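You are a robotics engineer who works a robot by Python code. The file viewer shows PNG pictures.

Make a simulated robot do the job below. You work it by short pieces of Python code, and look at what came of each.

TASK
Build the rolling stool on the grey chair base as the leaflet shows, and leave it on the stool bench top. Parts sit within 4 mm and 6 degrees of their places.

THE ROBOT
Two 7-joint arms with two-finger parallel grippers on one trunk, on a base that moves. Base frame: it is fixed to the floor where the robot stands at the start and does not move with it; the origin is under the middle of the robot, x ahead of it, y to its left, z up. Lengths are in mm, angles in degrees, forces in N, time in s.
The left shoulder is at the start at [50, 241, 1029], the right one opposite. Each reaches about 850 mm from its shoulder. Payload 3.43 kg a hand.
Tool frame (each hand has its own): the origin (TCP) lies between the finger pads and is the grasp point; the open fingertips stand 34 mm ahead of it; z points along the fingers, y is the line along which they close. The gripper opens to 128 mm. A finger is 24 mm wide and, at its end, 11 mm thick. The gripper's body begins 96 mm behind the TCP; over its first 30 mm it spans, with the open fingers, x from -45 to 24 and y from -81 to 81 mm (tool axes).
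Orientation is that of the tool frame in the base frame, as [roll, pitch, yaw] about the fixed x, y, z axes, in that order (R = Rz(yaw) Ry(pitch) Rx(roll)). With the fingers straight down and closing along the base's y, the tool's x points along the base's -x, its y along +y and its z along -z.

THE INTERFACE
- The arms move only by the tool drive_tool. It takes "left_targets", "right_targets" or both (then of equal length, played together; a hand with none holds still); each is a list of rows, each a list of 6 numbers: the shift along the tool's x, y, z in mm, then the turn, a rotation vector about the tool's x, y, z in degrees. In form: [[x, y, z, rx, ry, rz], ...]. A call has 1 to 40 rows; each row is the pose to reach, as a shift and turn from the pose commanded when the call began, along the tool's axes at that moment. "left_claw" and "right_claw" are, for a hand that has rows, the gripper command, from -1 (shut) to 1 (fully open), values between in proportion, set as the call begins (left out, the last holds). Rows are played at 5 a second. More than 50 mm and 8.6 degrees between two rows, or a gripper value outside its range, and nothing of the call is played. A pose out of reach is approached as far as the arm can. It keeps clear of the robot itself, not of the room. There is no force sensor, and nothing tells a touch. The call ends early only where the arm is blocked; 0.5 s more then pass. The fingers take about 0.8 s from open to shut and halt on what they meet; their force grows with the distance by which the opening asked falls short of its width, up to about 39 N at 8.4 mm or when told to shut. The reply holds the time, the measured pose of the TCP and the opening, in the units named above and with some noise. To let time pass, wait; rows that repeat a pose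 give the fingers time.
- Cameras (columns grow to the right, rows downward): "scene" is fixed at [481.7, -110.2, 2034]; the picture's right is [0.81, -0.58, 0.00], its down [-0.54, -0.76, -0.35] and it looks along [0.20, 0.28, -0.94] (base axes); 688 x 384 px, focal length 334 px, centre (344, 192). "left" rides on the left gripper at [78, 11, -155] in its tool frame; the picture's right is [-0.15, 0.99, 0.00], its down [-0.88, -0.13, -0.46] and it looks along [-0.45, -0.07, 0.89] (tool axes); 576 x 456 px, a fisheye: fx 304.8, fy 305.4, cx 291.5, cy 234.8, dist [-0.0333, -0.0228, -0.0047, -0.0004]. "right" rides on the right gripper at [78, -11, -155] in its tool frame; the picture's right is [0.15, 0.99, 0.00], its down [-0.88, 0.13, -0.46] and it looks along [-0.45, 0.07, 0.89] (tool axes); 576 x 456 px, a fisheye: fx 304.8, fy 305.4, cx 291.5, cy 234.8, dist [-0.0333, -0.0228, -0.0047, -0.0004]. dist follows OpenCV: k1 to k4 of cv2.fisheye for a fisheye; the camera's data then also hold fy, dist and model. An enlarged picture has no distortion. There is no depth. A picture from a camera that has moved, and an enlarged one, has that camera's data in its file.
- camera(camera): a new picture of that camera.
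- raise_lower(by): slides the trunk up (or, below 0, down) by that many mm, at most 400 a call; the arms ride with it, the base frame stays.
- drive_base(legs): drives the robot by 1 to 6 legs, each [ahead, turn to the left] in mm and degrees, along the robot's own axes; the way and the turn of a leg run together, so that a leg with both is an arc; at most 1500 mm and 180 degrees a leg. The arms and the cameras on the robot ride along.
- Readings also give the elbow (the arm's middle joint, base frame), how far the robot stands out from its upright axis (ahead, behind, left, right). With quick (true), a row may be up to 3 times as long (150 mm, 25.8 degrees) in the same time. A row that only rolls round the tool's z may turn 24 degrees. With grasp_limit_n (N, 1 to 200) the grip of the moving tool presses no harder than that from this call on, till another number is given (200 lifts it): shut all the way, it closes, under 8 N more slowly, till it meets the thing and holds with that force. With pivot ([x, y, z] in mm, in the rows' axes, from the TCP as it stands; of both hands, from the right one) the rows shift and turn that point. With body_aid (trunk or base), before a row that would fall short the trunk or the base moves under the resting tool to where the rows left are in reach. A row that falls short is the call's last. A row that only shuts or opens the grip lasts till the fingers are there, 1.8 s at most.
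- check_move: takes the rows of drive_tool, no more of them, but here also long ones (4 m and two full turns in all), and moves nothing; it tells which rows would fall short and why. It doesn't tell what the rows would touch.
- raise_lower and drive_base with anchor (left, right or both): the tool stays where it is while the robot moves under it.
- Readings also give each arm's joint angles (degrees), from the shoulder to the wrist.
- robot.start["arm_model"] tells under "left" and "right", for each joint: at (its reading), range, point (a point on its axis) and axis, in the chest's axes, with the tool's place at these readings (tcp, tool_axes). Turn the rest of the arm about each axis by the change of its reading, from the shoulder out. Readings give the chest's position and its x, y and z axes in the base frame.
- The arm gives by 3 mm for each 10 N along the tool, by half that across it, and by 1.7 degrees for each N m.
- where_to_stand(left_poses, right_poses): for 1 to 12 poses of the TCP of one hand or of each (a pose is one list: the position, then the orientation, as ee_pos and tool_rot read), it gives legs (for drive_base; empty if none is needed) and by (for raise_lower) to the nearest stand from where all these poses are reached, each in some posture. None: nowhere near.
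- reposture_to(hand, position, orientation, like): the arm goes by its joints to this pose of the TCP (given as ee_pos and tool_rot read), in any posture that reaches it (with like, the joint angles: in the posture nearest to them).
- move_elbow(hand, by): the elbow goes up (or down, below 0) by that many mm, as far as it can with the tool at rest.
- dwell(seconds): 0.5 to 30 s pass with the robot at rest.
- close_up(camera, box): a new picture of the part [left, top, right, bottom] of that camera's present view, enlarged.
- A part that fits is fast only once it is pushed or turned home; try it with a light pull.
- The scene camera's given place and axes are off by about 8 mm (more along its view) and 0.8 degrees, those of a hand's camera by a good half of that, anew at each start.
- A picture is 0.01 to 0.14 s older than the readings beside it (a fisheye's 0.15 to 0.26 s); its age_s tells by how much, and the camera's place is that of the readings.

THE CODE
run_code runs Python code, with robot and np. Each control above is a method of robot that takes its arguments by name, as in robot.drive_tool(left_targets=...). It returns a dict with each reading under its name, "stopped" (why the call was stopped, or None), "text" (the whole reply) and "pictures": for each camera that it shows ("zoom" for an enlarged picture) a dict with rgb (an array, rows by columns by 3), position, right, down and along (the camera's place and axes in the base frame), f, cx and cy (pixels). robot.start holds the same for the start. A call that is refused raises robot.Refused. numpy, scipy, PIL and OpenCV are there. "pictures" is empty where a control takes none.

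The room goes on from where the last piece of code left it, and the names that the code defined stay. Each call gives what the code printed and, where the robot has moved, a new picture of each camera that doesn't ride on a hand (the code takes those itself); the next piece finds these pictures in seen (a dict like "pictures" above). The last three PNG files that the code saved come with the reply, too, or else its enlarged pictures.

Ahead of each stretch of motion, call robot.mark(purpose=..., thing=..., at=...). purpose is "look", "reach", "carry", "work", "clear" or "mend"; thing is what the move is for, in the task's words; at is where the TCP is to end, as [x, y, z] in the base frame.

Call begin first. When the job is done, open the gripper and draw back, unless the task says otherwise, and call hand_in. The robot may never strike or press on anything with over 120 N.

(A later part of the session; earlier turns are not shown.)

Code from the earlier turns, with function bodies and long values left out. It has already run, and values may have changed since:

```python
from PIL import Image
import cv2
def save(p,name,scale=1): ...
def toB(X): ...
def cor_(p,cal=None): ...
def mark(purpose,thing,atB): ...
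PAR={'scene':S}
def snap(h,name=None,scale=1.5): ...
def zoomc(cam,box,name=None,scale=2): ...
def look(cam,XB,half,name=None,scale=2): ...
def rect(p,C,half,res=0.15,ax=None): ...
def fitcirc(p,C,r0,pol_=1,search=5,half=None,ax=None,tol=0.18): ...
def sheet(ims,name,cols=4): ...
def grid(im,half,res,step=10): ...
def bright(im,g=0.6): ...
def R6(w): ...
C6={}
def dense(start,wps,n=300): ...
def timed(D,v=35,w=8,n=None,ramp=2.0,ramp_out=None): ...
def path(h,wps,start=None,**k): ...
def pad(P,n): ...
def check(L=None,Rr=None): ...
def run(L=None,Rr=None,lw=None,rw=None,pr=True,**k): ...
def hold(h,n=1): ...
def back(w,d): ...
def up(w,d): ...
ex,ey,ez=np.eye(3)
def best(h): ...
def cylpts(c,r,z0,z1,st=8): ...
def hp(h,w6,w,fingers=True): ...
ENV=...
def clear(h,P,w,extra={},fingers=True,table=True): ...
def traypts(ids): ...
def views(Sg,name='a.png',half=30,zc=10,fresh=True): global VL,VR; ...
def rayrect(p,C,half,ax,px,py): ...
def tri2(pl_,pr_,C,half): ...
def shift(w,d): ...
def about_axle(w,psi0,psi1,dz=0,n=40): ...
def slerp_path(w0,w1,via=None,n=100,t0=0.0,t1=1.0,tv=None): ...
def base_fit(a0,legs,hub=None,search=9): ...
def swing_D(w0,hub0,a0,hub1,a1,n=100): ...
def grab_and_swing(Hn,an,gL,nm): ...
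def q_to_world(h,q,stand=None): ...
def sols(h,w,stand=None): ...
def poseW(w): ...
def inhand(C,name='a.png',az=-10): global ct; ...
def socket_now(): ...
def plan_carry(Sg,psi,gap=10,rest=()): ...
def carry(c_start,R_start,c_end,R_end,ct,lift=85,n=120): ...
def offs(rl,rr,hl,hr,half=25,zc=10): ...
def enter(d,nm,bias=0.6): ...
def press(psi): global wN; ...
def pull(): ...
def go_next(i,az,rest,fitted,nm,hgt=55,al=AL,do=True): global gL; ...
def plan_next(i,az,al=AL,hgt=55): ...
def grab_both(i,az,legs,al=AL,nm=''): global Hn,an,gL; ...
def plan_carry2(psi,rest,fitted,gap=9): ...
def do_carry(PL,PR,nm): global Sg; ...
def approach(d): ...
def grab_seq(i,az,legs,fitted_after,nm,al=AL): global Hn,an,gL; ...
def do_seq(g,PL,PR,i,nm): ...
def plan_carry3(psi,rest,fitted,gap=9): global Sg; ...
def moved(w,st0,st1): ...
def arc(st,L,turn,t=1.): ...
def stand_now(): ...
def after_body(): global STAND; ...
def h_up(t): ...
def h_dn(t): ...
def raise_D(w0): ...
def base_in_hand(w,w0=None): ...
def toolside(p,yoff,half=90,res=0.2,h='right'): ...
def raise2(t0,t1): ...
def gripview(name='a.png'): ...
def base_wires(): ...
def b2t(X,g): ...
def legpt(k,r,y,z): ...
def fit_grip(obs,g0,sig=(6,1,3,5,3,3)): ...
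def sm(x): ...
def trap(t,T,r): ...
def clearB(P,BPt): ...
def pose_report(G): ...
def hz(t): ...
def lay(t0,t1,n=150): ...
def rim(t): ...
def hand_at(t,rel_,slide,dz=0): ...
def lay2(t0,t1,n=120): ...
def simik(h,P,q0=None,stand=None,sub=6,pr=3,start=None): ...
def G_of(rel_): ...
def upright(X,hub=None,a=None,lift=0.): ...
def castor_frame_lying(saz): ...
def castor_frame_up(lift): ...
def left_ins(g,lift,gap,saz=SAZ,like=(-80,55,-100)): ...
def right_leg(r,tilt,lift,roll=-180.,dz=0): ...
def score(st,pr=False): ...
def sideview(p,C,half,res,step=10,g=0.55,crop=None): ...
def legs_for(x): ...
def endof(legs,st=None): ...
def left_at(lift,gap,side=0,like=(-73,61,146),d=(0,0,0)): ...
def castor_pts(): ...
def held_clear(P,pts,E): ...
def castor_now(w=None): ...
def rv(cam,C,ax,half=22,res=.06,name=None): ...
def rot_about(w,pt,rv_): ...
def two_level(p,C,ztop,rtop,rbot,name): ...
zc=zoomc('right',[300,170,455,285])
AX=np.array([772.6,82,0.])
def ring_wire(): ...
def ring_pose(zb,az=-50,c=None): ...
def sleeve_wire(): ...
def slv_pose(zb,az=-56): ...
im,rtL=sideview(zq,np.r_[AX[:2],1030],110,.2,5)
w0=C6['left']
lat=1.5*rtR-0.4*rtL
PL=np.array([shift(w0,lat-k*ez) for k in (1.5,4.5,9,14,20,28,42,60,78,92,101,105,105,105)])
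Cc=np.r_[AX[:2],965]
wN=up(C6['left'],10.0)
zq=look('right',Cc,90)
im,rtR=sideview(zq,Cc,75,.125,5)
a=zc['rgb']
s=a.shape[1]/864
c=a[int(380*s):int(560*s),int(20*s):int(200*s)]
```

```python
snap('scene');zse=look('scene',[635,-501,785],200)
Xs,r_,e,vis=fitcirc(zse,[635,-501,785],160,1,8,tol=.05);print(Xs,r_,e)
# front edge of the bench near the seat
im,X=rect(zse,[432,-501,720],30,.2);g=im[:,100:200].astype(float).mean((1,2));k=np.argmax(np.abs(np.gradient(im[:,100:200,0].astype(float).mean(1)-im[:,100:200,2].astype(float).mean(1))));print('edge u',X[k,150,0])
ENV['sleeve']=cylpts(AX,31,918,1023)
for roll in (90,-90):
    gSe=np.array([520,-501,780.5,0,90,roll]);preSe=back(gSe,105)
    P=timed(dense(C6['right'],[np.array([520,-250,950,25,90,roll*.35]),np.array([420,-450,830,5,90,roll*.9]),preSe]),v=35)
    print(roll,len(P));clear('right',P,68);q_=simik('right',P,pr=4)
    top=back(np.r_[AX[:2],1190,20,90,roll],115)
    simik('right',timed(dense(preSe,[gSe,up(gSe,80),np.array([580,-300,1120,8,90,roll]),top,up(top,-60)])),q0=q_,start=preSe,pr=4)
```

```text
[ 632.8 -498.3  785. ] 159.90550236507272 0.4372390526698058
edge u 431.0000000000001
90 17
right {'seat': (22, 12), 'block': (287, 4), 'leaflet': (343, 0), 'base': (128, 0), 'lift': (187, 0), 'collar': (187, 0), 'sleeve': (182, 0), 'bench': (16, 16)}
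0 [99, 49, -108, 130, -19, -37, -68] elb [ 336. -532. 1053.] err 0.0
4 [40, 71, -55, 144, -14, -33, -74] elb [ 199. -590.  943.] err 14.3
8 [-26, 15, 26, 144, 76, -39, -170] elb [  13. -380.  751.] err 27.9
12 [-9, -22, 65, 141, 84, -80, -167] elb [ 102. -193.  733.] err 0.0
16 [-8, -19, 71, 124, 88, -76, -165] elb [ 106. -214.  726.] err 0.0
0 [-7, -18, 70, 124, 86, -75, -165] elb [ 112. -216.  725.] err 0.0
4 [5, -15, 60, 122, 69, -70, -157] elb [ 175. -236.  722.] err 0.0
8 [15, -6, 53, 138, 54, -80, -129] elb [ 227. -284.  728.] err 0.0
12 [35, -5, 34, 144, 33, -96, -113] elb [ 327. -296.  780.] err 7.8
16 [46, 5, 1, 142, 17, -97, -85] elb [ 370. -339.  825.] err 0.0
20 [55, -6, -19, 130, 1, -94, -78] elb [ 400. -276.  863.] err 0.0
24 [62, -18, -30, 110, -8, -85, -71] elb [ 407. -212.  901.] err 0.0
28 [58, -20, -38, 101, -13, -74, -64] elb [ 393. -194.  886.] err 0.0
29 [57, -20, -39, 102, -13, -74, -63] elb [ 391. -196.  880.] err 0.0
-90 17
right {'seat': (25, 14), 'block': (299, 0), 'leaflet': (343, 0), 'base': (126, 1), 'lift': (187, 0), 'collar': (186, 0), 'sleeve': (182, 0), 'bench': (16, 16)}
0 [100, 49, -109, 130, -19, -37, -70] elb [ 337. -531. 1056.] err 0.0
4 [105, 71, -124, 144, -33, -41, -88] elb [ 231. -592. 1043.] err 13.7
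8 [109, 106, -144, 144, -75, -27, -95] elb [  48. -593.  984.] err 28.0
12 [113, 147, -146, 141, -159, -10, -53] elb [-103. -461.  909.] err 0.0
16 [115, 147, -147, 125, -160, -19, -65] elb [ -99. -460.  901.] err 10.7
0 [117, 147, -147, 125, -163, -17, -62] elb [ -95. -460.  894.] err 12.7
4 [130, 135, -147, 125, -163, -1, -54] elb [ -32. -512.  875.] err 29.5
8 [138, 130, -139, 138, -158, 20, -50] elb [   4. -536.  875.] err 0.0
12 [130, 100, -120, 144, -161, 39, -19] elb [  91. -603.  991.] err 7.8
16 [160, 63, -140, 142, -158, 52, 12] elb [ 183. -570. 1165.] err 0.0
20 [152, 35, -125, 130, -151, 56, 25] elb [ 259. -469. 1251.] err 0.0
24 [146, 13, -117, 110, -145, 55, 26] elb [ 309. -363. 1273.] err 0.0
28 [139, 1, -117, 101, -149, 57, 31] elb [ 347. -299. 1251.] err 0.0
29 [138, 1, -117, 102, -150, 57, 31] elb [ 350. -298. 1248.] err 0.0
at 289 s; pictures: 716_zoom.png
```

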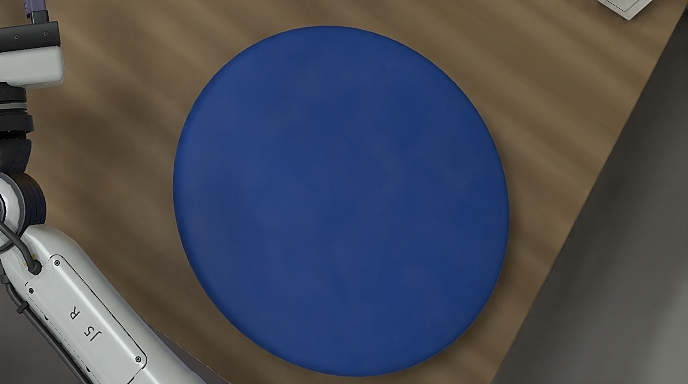

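```python
SEAT=np.array([632.8,-498.5,0.]);ENV['seat']=np.vstack([cylpts(SEAT,160,762,805,6),cylpts(SEAT,44,720,760),cylpts(SEAT,100,757,762)])
def try_seat(roll,az,vias,pr=3,d=100):
    gSe=back(np.r_[SEAT[:2],780.5,az,90,roll],113);preSe=back(gSe,d)
    P=timed(dense(C6['right'],[np.array(v,float) for v in vias]+[up(preSe,40),preSe]),v=35)
    print(roll,az,len(P));clear('right',P,68);q_=simik('right',P,pr=pr)
    top=back(np.r_[AX[:2],1190,15,90,roll],113)
    Pc=timed(dense(preSe,[gSe,up(gSe,50),np.array([600,-390,1010,az,90,roll]),np.array([650,-130,1170,8,90,roll]),top,up(top,-60)]))
    simik('right',Pc,q0=q_,start=preSe,pr=4);return P,Pc
for roll in (90,-90):
    try_seat(roll,0,[[640,-250,960,15,88,roll*.25],[600,-440,915,-4,90,roll*.65],[470,-495,875,-2,90,roll*.95]])
```

```text
90 0 21
right {'seat': (9, 17), 'block': (199, 8), 'leaflet': (289, 4), 'base': (126, 0), 'lift': (180, 0), 'collar': (181, 0), 'sleeve': (176, 0), 'bench': (16, 20)}
0 [99, 48, -108, 129, -18, -38, -69] elb [ 340. -529. 1055.] err 0.0
3 [97, 56, -108, 131, -13, -48, -63] elb [ 308. -555. 1041.] err 0.0
6 [91, 66, -105, 133, -16, -53, -50] elb [ 258. -582. 1021.] err 0.0
9 [84, 78, -104, 133, -24, -54, -29] elb [ 197. -601. 1011.] err 0.0
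12 [79, 93, -107, 133, -40, -47, 5] elb [ 116. -607. 1018.] err 0.0
15 [76, 113, -117, 137, -69, -41, 43] elb [  14. -583. 1039.] err 0.0
18 [73, 113, -134, 130, -95, -54, 66] elb [   8. -580. 1043.] err 0.0
20 [75, 106, -142, 124, -94, -61, 65] elb [  42. -593. 1028.] err 0.0
0 [76, 104, -141, 124, -93, -61, 64] elb [  48. -595. 1025.] err 0.0
4 [85, 99, -132, 124, -76, -48, 57] elb [  78. -602. 1014.] err 0.0
8 [89, 100, -109, 137, -35, -37, 24] elb [  77. -602. 1018.] err 0.0
12 [99, 80, -96, 140, 3, -56, 0] elb [ 189. -603. 1033.] err 0.0
16 [109, 55, -89, 133, 21, -71, -5] elb [ 301. -552. 1088.] err 0.0
20 [114, 31, -86, 119, 27, -77, -4] elb [ 375. -457. 1139.] err 0.0
24 [115, 9, -85, 100, 27, -76, -4] elb [ 411. -343. 1159.] err 0.0
28 [111, 2, -90, 98, 20, -77, 2] elb [ 425. -309. 1133.] err 0.0
-90 0 21
right {'seat': (8, 17), 'block': (200, 9), 'leaflet': (289, 4), 'base': (118, 3), 'lift': (180, 0), 'collar': (181, 0), 'sleeve': (176, 0), 'bench': (16, 20)}
0 [100, 48, -109, 129, -18, -38, -70] elb [ 340. -528. 1057.] err 0.0
3 [104, 54, -116, 131, -15, -49, -82] elb [ 311. -550. 1065.] err 0.0
6 [107, 63, -124, 133, -18, -55, -96] elb [ 268. -575. 1060.] err 0.0
9 [109, 75, -131, 133, -25, -57, -111] elb [ 209. -598. 1042.] err 0.0
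12 [109, 94, -136, 133, -39, -46, -130] elb [ 110. -606. 1008.] err 0.0
15 [103, 121, -134, 137, -66, -27, -134] elb [ -25. -559.  977.] err 0.0
18 [98, 129, -145, 130, -109, -34, -108] elb [ -62. -534.  983.] err 0.0
20 [82, 109, -147, 124, -96, -58, -115] elb [  25. -588. 1020.] err 0.0
0 [83, 107, -147, 124, -95, -57, -116] elb [  32. -590. 1017.] err 0.0
4 [93, 101, -139, 124, -76, -46, -124] elb [  70. -600. 1007.] err 0.0
8 [94, 101, -115, 137, -34, -37, -158] elb [  75. -602. 1013.] err 0.0
12 [-33, 109, 31, 140, -2, -56, -163] elb [ 189. -592. 1107.] err 0.0
16 [-31, 135, 47, 133, 21, -61, -157] elb [ 251. -514. 1213.] err 0.0
20 [-50, 147, 77, 120, 30, -69, -172] elb [ 335. -463. 1195.] err 9.2
24 [-50, 147, 78, 121, 27, -58, -172] elb [ 334. -463. 1195.] err 104.2
28 [-50, 147, 78, 125, 30, -58, -172] elb [ 334. -463. 1195.] err 141.2
at 289 s; pictures: none, as the robot has not moved
```

```python
snap('right');pR,RR=best('right')
zf=look('scene',pR+RR@[0,0,-60],110);im,_=rect(zf,pR+RR@[10,0,-60],100,.2,(RR[:,1],-RR[:,2]));Image.fromarray(grid(bright(im),100,.2,10)).save('a.png')
P,Pc=try_seat(90,0,[[640,-250,960,15,88,22],[590,-440,920,-4,90,58],[440,-495,885,-2,90,85]],pr=100,d=105)
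```

```text
90 0 21
right {'seat': (20, 17), 'block': (201, 7), 'leaflet': (289, 4), 'base': (125, 1), 'lift': (180, 0), 'collar': (181, 0), 'sleeve': (176, 0), 'bench': (16, 20)}
0 [99, 48, -108, 129, -18, -38, -69] elb [ 340. -529. 1055.] err 0.0
20 [82, 109, -147, 125, -97, -58, 66] elb [  21. -586. 1021.] err 0.0
0 [83, 108, -147, 124, -96, -57, 65] elb [  28. -589. 1018.] err 0.0
4 [93, 100, -140, 123, -77, -47, 56] elb [  74. -601. 1006.] err 0.0
8 [95, 101, -115, 137, -35, -36, 23] elb [  72. -601. 1012.] err 0.0
12 [104, 80, -102, 140, 2, -56, 1] elb [ 187. -603. 1038.] err 0.0
16 [114, 56, -95, 133, 21, -70, -2] elb [ 294. -552. 1101.] err 0.0
20 [118, 32, -90, 119, 29, -76, -1] elb [ 367. -458. 1154.] err 0.0
24 [119, 9, -89, 100, 29, -75, -1] elb [ 403. -344. 1174.] err 0.0
28 [114, 2, -93, 98, 22, -75, 5] elb [ 419. -308. 1149.] err 0.0
at 289 s; pictures: a.png
```

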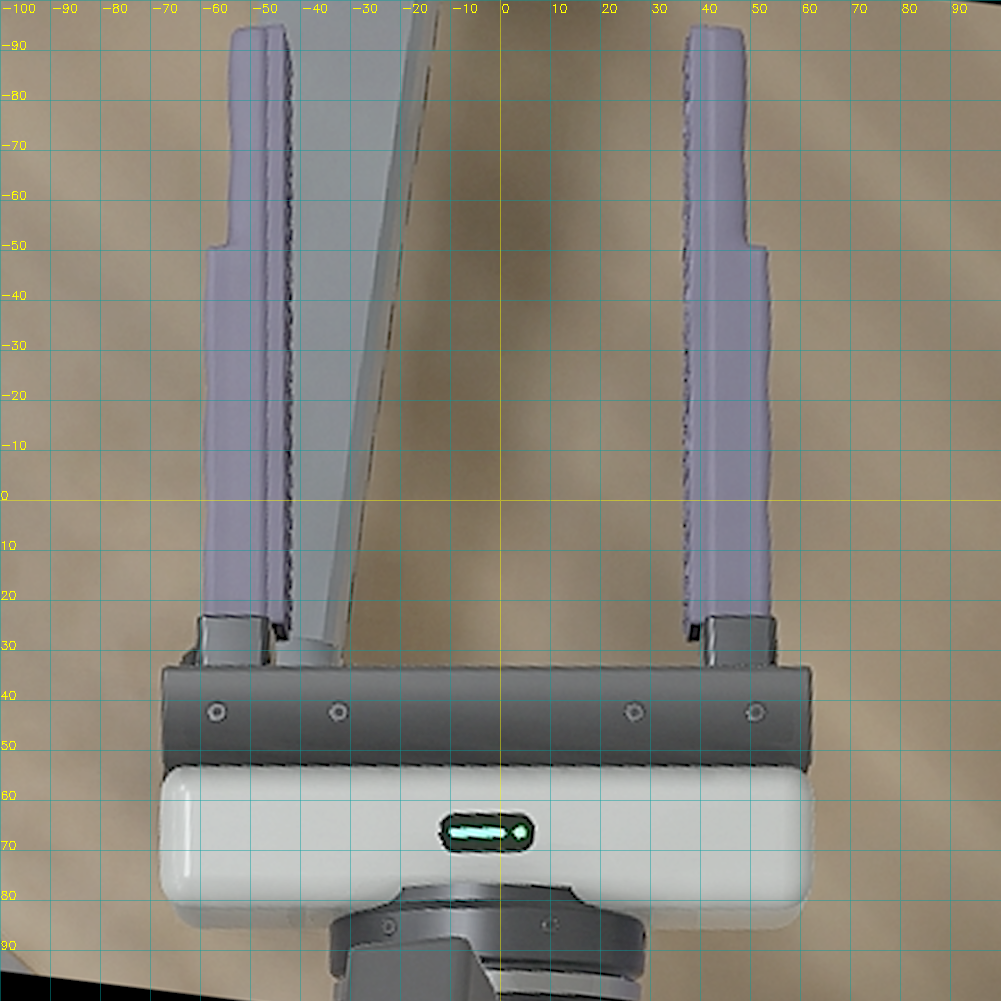

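```python
gSe=back(np.r_[SEAT[:2],780.5,0,90,90.],112);preSe=back(gSe,102)
viewL=np.array([652,260,1005,-56,85,0.])
mark('clear','sleeve',viewL[:3])
run(np.array([up(wN,k) for k in (0.5,-1,-1.5)]),pr=False)
PL=np.vstack([hold('left',3),timed(dense(C6['left'],[back(C6['left'],65),viewL]),v=30)])
PR=timed(dense(C6['right'],[np.array(v,float) for v in [[640,-250,960,15,88,22],[590,-440,920,-4,90,58],[442,-495,885,-2,90,85]]]+[up(preSe,40),preSe]),v=35,ramp_out=3)
n=len(PR)+2;PL=pad(PL,n);PR=pad(PR,n);clear('left',PL,86);clear('right',PR,68)
t=check(PL,PR)['text'];assert 'every row' in t
mark('reach','seat',gSe[:3])
run(PL,PR,lw=86,rw=68)
snap('left');snap('right','c.png')
Cc=np.r_[AX[:2],995];zq=look('left',Cc,130);im,rtL=sideview(zq,Cc,125,.25,10);Image.fromarray(im).save('a.png')
Cs=np.r_[SEAT[:2],770];zq=look('right',Cs+[-30,0,0],190);im,rtR=sideview(zq,Cs,200,.3,10,crop=80);Image.fromarray(im).save('b.png');print(rtR,toB(cor_(zq)['position']))
```

```text
left {'seat': (420, 0), 'block': (388, 0), 'leaflet': (353, 0), 'base': (89, 0), 'lift': (17, 3), 'collar': (56, 0), 'sleeve': (12, 0), 'bench': (241, 11)}
right {'seat': (16, 17), 'block': (201, 7), 'leaflet': (289, 4), 'base': (125, 1), 'lift': (180, 0), 'collar': (181, 0), 'sleeve': (175, 0), 'bench': (16, 21)}
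every row is in reach
t 294.7 chest z 1024.7
   left [ 651.4  259.7 1004.2] dev [-0.6 -0.3 -0.8] [-0.1  0.1  0.3] w 86.4 q [99, 88, -100, 95, -6, 45, -86] elb [ 219.  490. 1027.]
   right [ 418.4 -496.9  781.4] dev [-0.4  1.6  0.9] [-0.3  0.2  0.2] w 68.0 q [72, 105, -140, 124, -94, -62, 65] elb [  46. -594. 1030.]
[ 0.2 -1.   0. ] [ 264.6 -578.2  794.6]
at 295 s; pictures: scene, c.png, a.png, b.png
```

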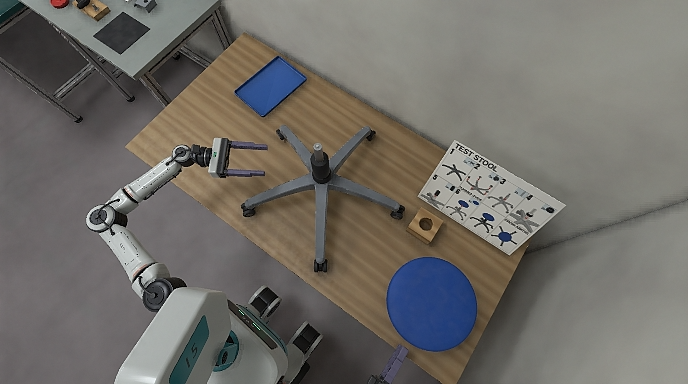

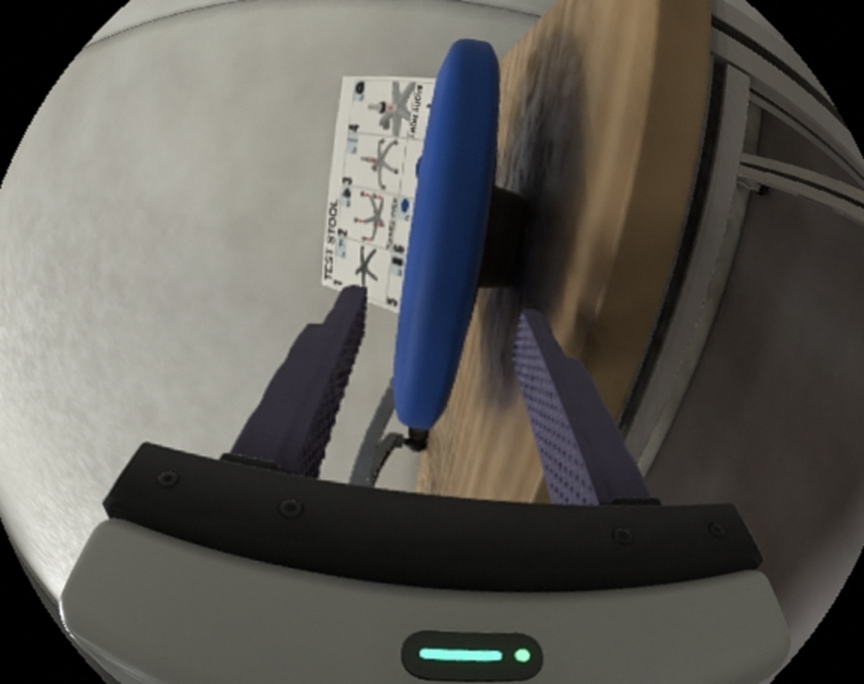

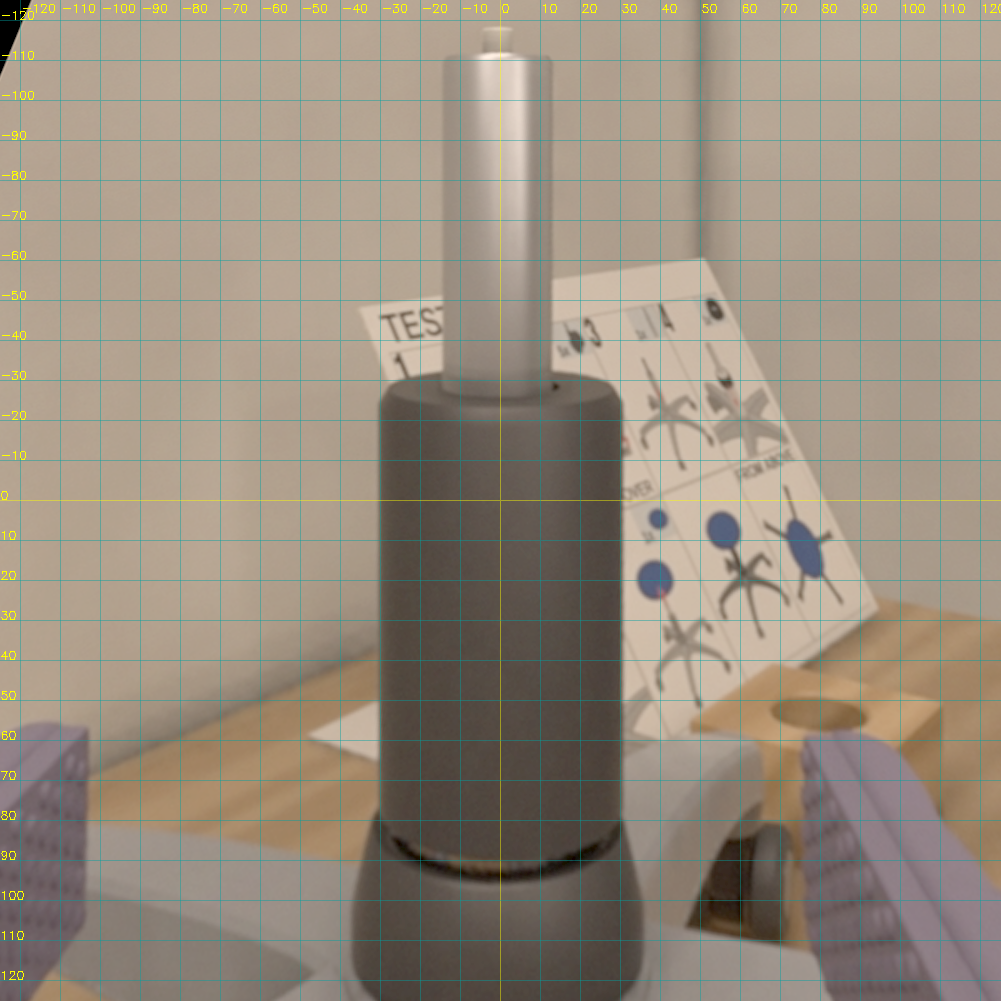

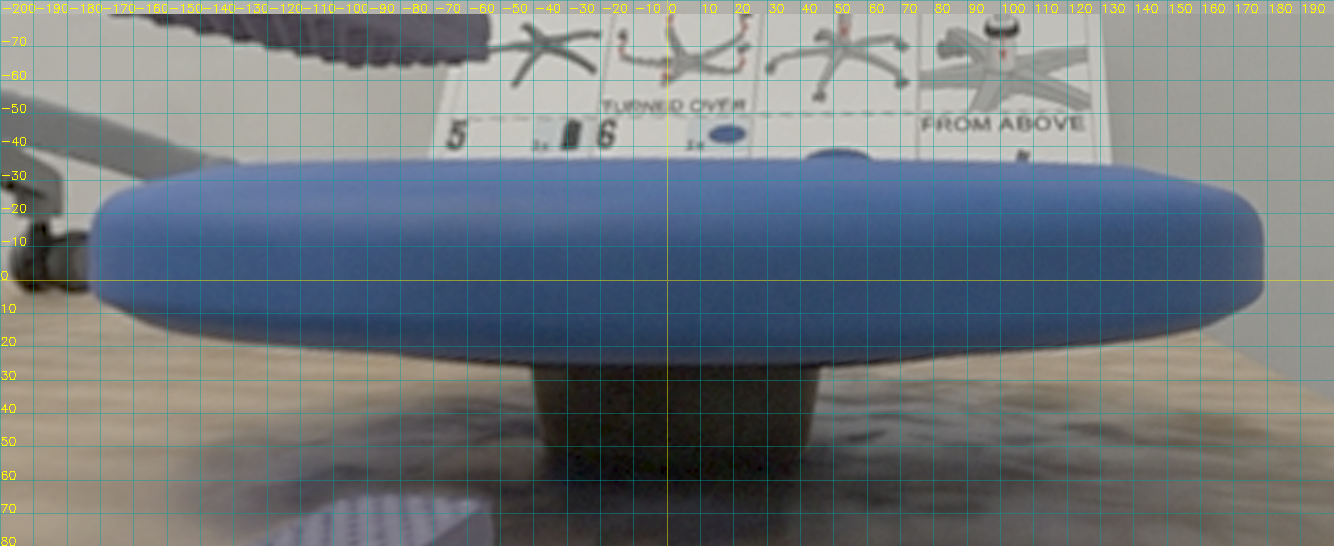

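```python
SEAT=np.array([633,-501.2,0.]);gSe=np.array([521,-502.4,780.5,0,90,90.])
P=path('right',[gSe],v=26,ramp_out=3);t=check(Rr=P)['text'];assert 'every row' in t
run(Rr=P,pr=False);run(Rr=hold('right'),rw=0)
snap('right','c.png')
Cs=np.r_[SEAT[:2],770];zq=look('right',Cs+[-30,0,0],230);im,rtR=sideview(zq,Cs,215,.3,10,crop=80);Image.fromarray(im).save('b.png')
pR,RR=best('right');seat_t=RR.T@(np.r_[SEAT[:2],720]-pR);Rseat_t=RR.T;print(seat_t)
```

```text
every row is in reach
t 298.0 chest z 1025.7
   left [ 651.8  259.5 1004.3] dev [-0.2 -0.5 -0.7] [-0.1  0.1  0.1] w 86.4 q [98, 88, -98, 95, -6, 45, -86] elb [ 219.  491. 1026.]
   right [ 522.3 -502.8  780.3] dev [ 1.3 -0.4 -0.2] [-0.   0.5  0.4] w 46.5 q [66, 91, -122, 117, -78, -57, 61] elb [ 122. -609. 1014.]
[ -0.3  59.7 112. ]
at 298 s; pictures: scene, c.png, b.png
```

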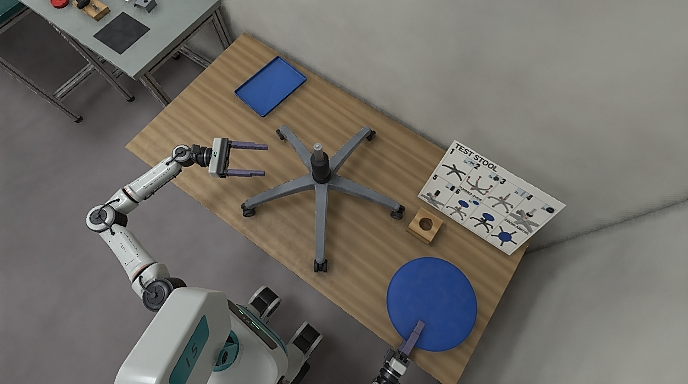

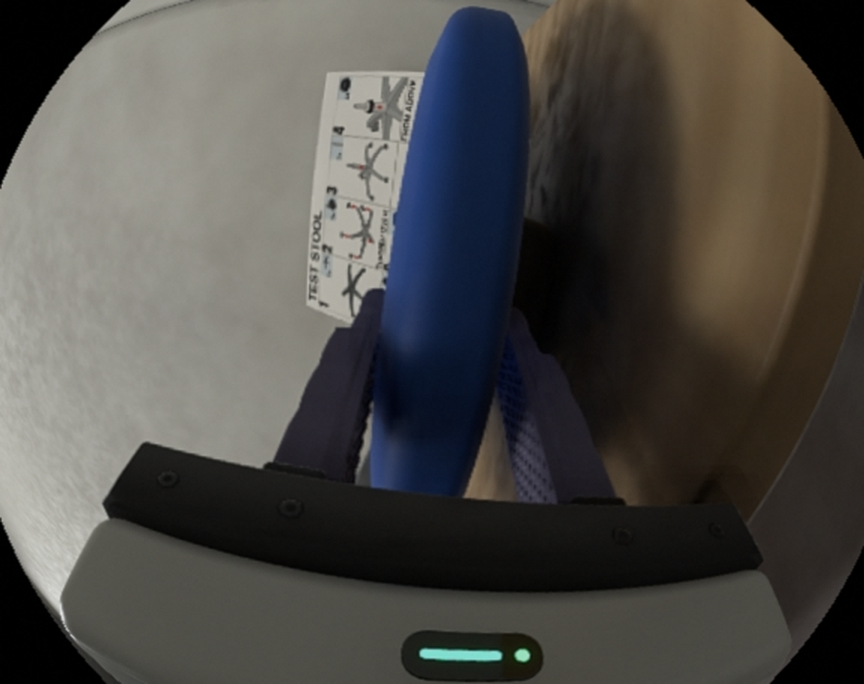

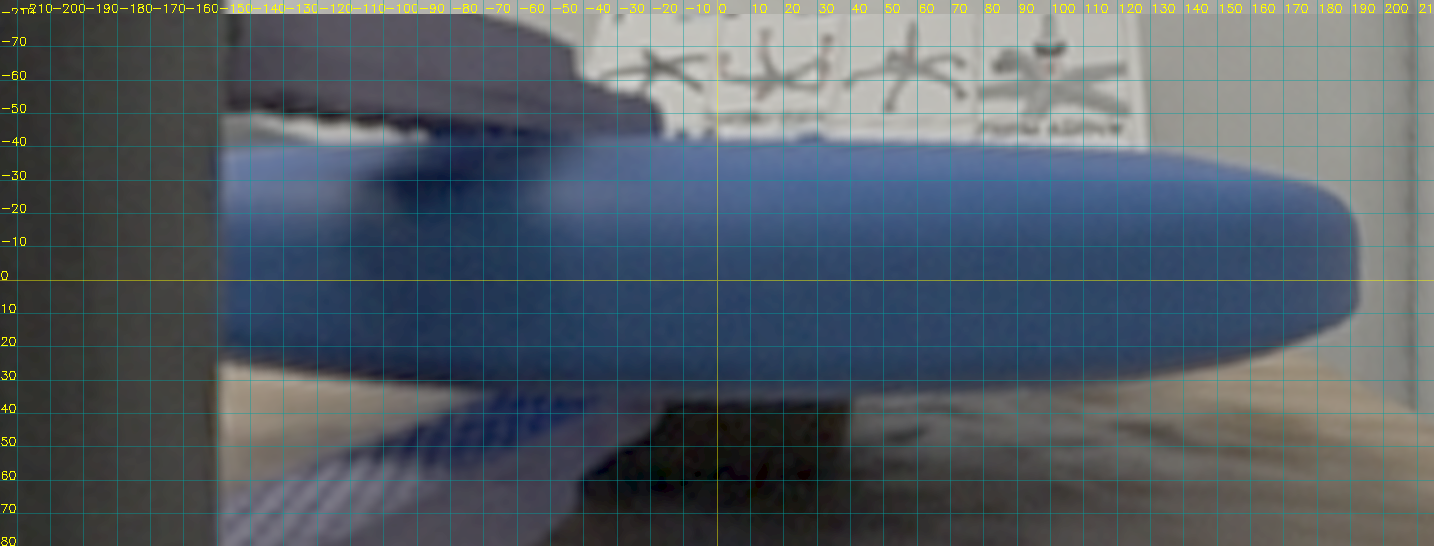

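```python
ref_full=PAR['right'];ref_z=zoomc('right',[230,0,400,340])
mark('carry','seat',back(np.r_[AX[:2],1130,15,90,90.],112)[:3])
w0=C6['right']
run(Rr=np.array([up(w0,k) for k in (2,6,12,19,25,28,28,28)]))
snap('right','c.png');snap('left')
now_z=zoomc('right',[230,0,400,340])
sheet([cv2.resize(bright(x['rgb']),None,fx=1.3,fy=1.3) for x in(ref_z,now_z)],'a.png',2)
Cs=np.r_[SEAT[:2],798];zq=look('left',Cs,200);im,rtL=sideview(zq,Cs,200,.3,10,crop=130);Image.fromarray(im).save('b.png')
```

```text
t 300.1 chest z 1026.9
   left [ 652.2  260.  1004.4] dev [ 0.2 -0.  -0.6] [0.1 0.3 0.1] w 86.4 q [98, 88, -98, 95, -6, 45, -86] elb [ 219.  491. 1026.]
   right [ 520.4 -503.2  806.9] dev [-0.6 -0.8 -1.6] [-0.2  0.8  0.1] w 46.5 q [68, 96, -119, 122, -76, -52, 59] elb [ 101. -606. 1021.]
at 300 s; pictures: scene, c.png, a.png, b.png
```

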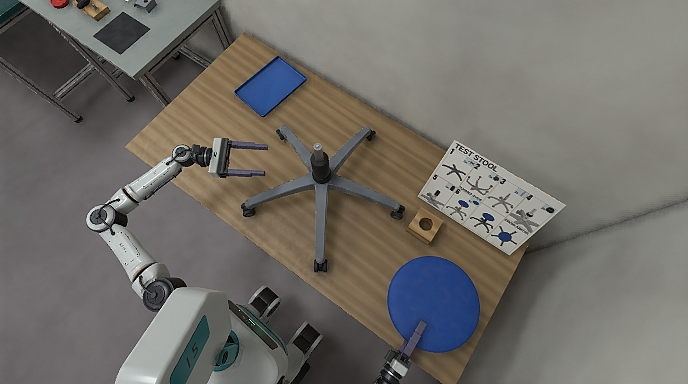

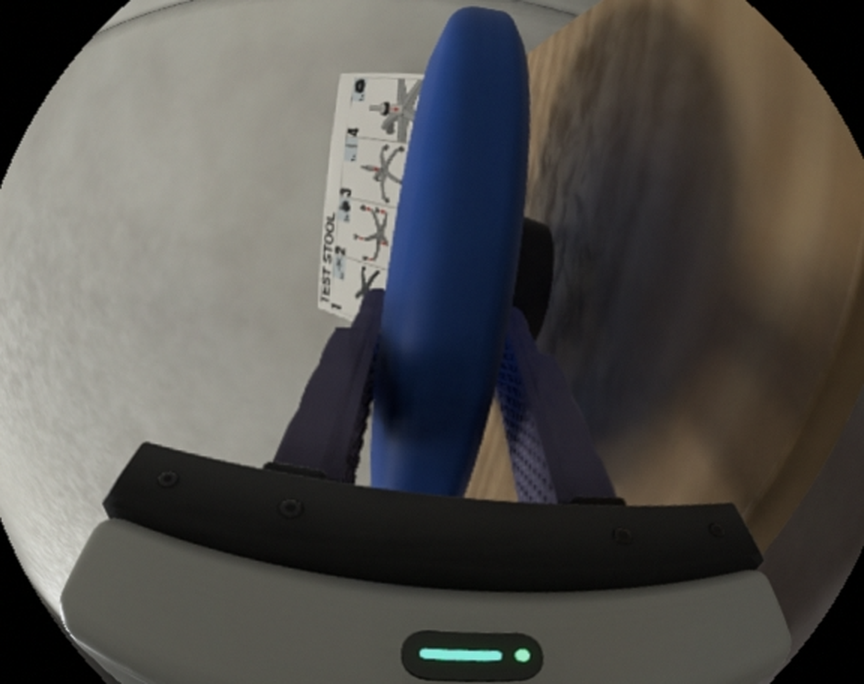

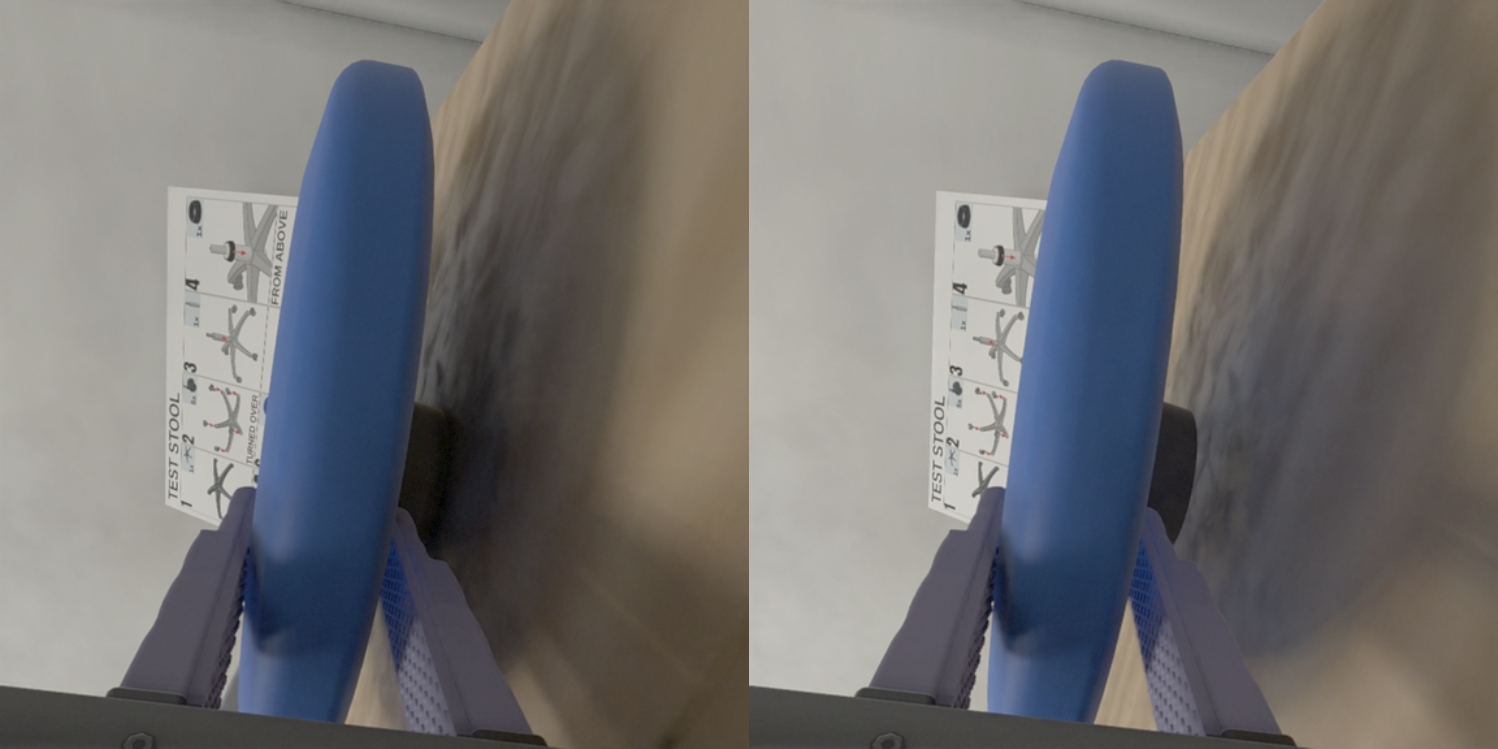

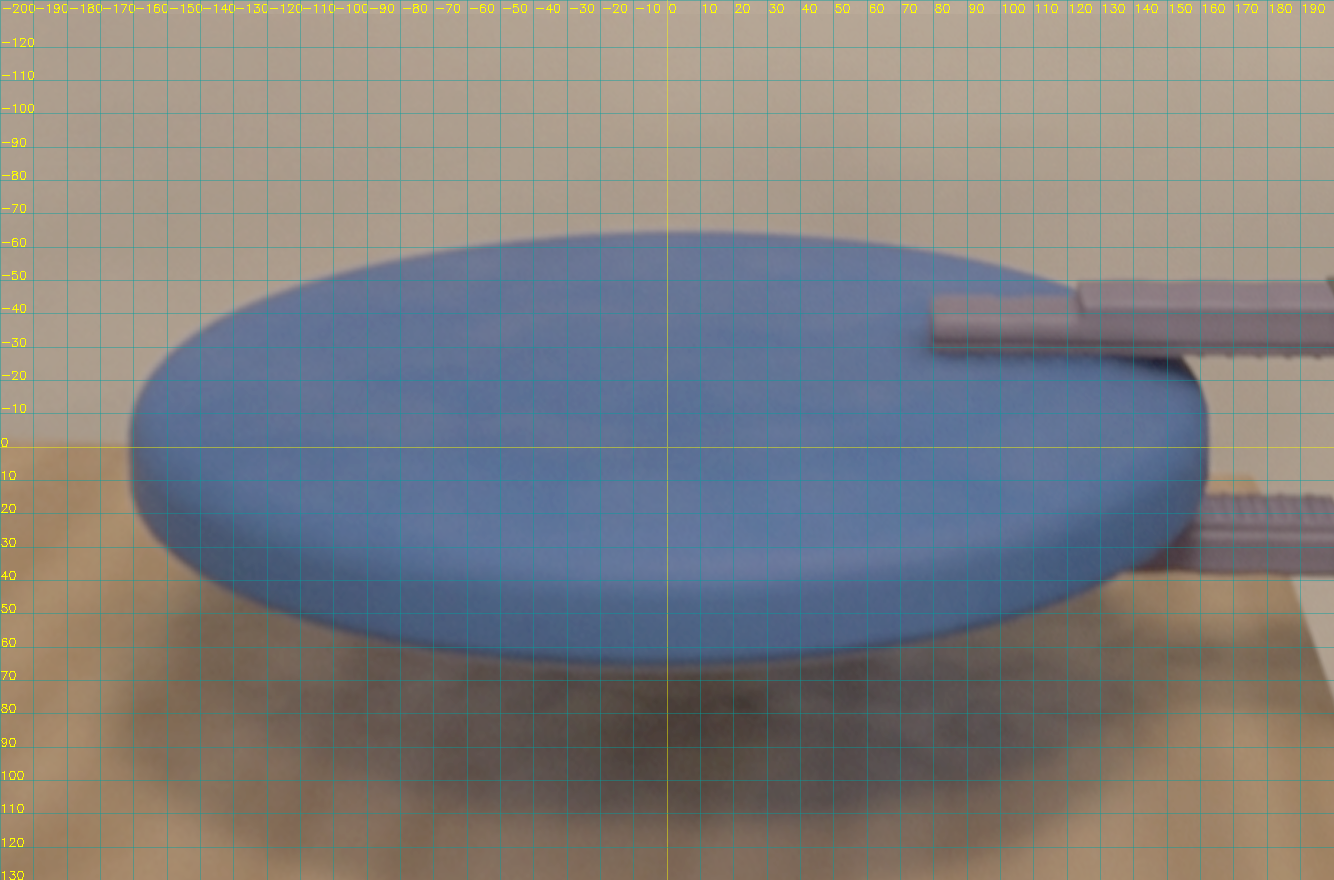

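```python
def seat_pose(c,az,tilt=91.2):
    w=np.r_[0,0,0,az,tilt,90.];w[:3]=np.asarray(c,float)-R6(w)@seat_t;return w
wT=seat_pose(np.r_[AX[:2],1125],15)
vias=[seat_pose([650,-485,830],0,90.4),seat_pose([715,-385,965],1,90.8),seat_pose([762,-150,1105],8),seat_pose([772,20,1137],13),wT]
PR=timed(dense(C6['right'],vias),v=30,ramp=3,ramp_out=4);PR=pad(PR,len(PR)+2)
SePt=(ENV['seat']-[632.8,-498.5,720])@Rseat_t.T+seat_t;seatpts=ENV.pop('seat')
print(len(PR),held_clear(PR,SePt,{**ENV,'left':hp('left',C6['left'],86)}));clear('right',PR,47)
simik('right',PR,pr=5)
t=check(Rr=PR)['text'];assert 'every row' in t
run(Rr=PR)
snap('left','c.png');snap('right')
Cc=np.r_[AX[:2],1125]
zq=look('left',Cc,70);imL,rtL=sideview(zq,Cc,60,.15,5,.45)
zq=look('right',Cc,70);imR,rtR=sideview(zq,Cc,60,.15,5,.45);sheet([imL,imR],'a.png',2)
zq=look('left',Cc+[0,0,40],200);im,_=sideview(zq,Cc+[0,0,40],200,.3,10,crop=90);Image.fromarray(im).save('b.png')
print(rtL,rtR,toB(cor_(PAR['left'])['position']),toB(cor_(PAR['right'])['position']))
```

```text
31 {'block': 62, 'leaflet': 99, 'base': 172, 'lift': 14, 'collar': 210, 'sleeve': 101, 'left': 152}
right {'block': (266, 6), 'leaflet': (315, 16), 'base': (244, 28), 'lift': (75, 28), 'collar': (238, 28), 'sleeve': (134, 28), 'bench': (13, 0)}
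0 [68, 96, -118, 122, -76, -51, 59] elb [  95. -605. 1022.] err 0.0
5 [76, 102, -100, 136, -44, -37, 33] elb [  70. -601. 1032.] err 0.0
10 [85, 83, -83, 139, 2, -51, -2] elb [ 173. -605. 1022.] err 0.0
15 [98, 56, -78, 132, 19, -70, -11] elb [ 305. -555. 1055.] err 0.0
20 [105, 30, -77, 118, 23, -79, -12] elb [ 393. -451. 1103.] err 0.0
25 [108, 6, -78, 98, 21, -78, -10] elb [ 426. -330. 1126.] err 0.0
30 [108, 1, -79, 94, 20, -77, -9] elb [ 429. -304. 1123.] err 0.0
every row is in reach
t 306.8 chest z 1024.3
   left [ 652.8  259.9 1005. ] dev [ 0.8 -0.1  0. ] [-0.1  0.2  0.2] w 86.4 q [98, 88, -98, 95, -6, 45, -85] elb [ 218.  491. 1029.]
   right [ 663.8   53.1 1179.6] dev [ 0.5  0.6 -2.8] [-0.3  0.1  0.4] w 46.5 q [107, 2, -79, 95, 19, -78, -10] elb [ 431. -306. 1123.]
[-0.8 -0.6  0. ] [ 0.5 -0.9  0. ] [ 564.5  368.  1084.3] [ 533.6  -64.7 1189.7]
at 307 s; pictures: scene, c.png, a.png, b.png
```

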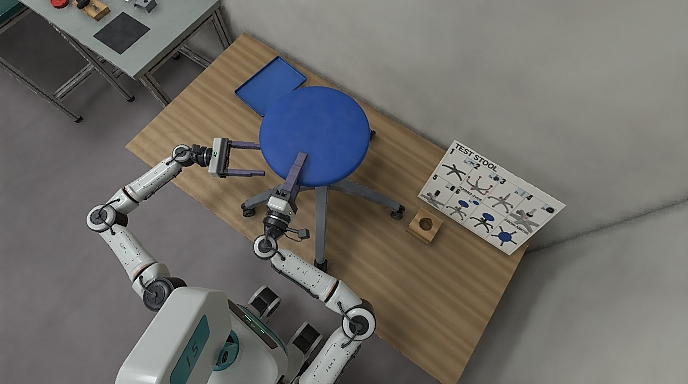

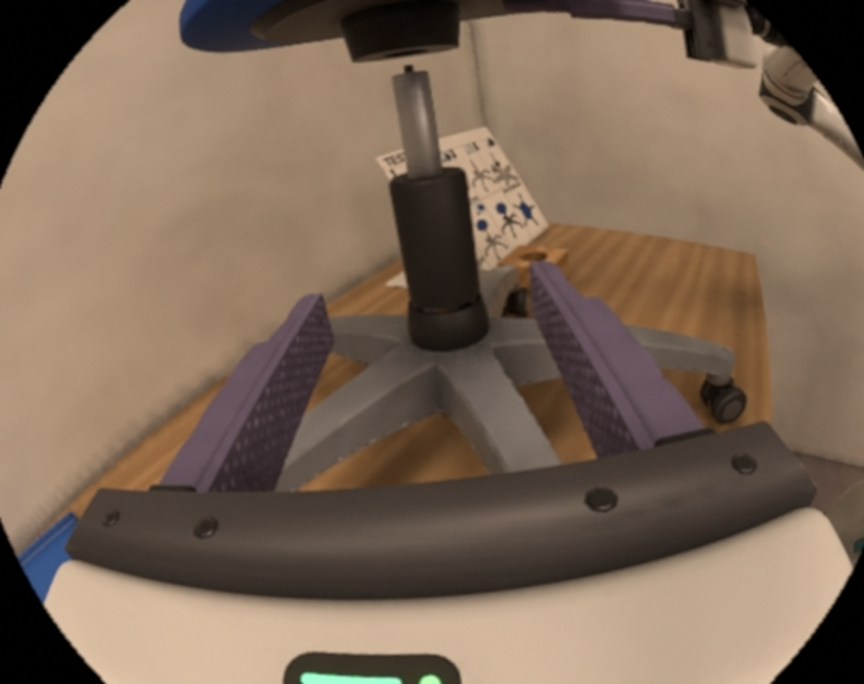

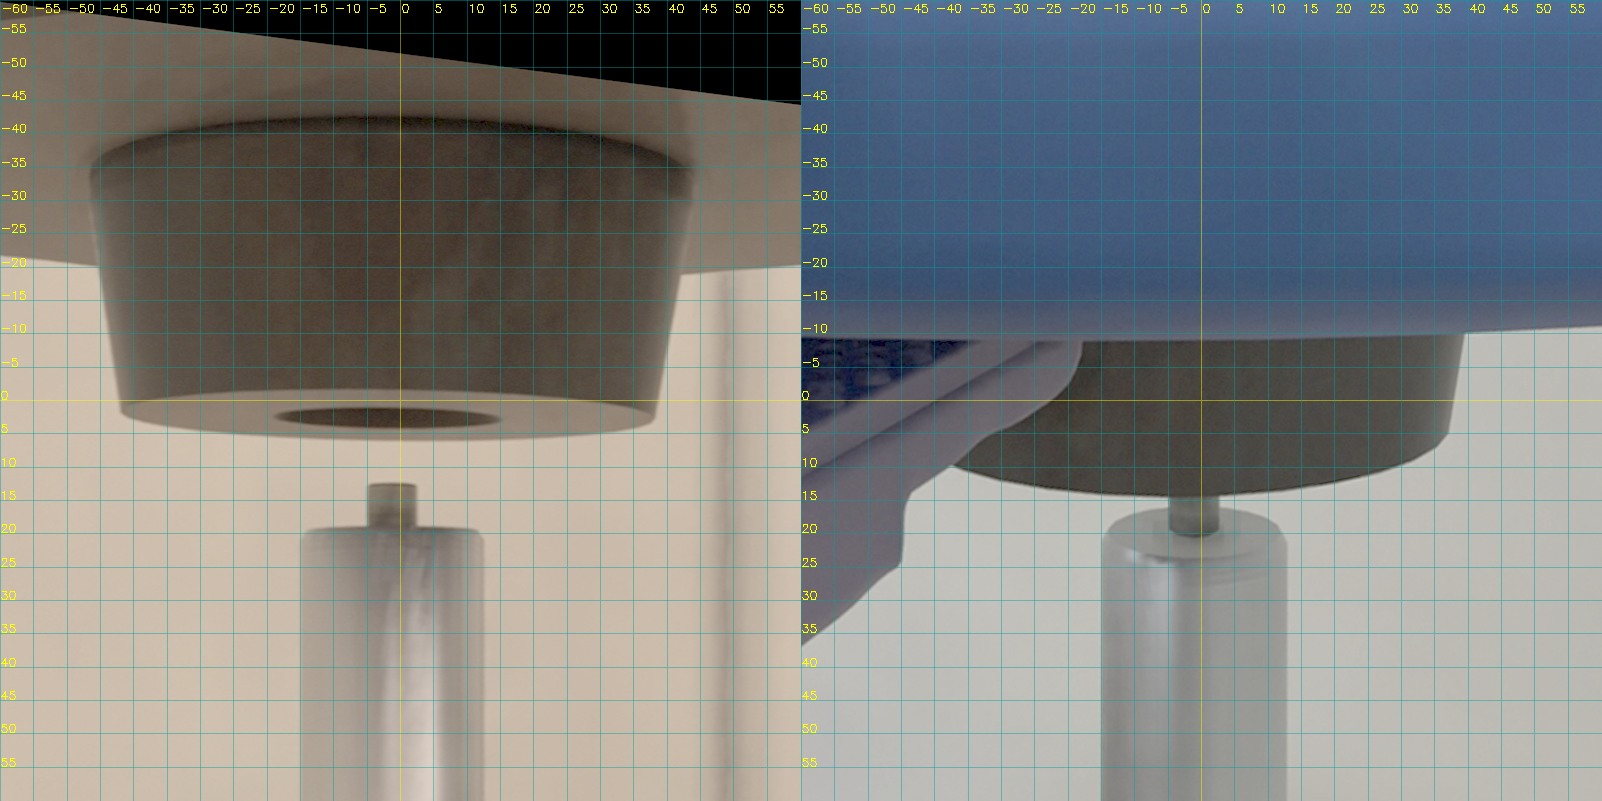

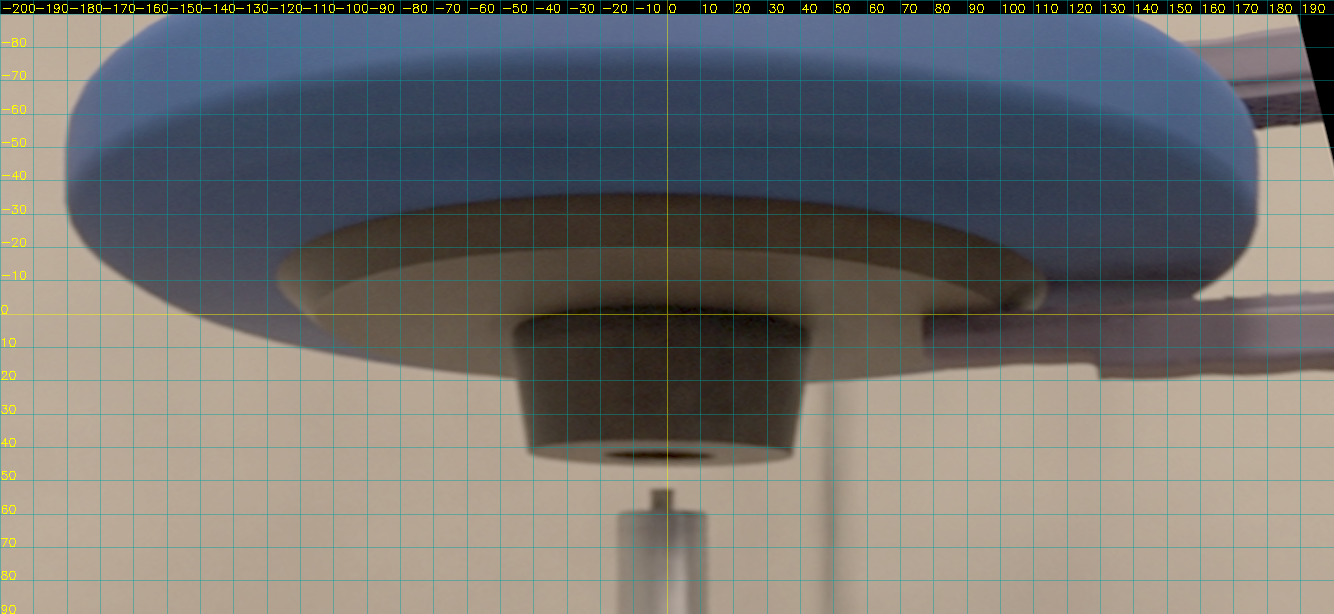

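```python
d2=np.linalg.solve(np.array([rtL[:2],rtR[:2]]),[0.65,2.1]);lat=np.r_[d2,0]
w0=C6['right'];mc=np.r_[AX[:2],1122.6]
nL=np.cross(ez,rtL)   # viewing direction of the left camera
rv_=0.9*np.cross(rtL,ez)+0.5*np.cross(-nL,ez)
w1=shift(rot_about(w0,mc,rv_),lat);print(w0,w1,nL)
ks=(3,8,13,17,21,26,31,35,38,38,38)
PR=np.array([up(w0+(w1-w0)*min(1,(i+1)/2.5),-k) for i,k in enumerate(ks)])
mark('work','seat onto the rod',up(w1,-50)[:3])
run(Rr=PR)
snap('left');snap('right')
Cc=np.r_[AX[:2],1070]
zq=look('left',Cc,70);imL,rtL=sideview(zq,Cc,60,.15,5,.45)
zq=look('right',Cc,70);imR,rtR=sideview(zq,Cc,60,.15,5,.45);sheet([imL,imR],'a.png',2)
```

```text
[ 663.3   52.4 1182.4   15.    91.2   90. ] [ 665.1   50.5 1184.4   15.    90.2   90.1] [ 0.6 -0.8  0. ]
t 309.8 chest z 1024.3
   left [ 652.8  259.9 1005. ] dev [ 0.8 -0.1  0. ] [-0.1  0.2  0.2] w 86.4 q [98, 88, -98, 95, -6, 45, -85] elb [ 218.  491. 1029.]
   right [ 665.9   50.5 1146.2] dev [ 0.9  0.  -0.2] [-0.1  0.6  0. ] w 46.5 q [104, 2, -80, 97, 17, -79, -8] elb [ 437. -310. 1100.]
at 310 s; pictures: scene, a.png
```

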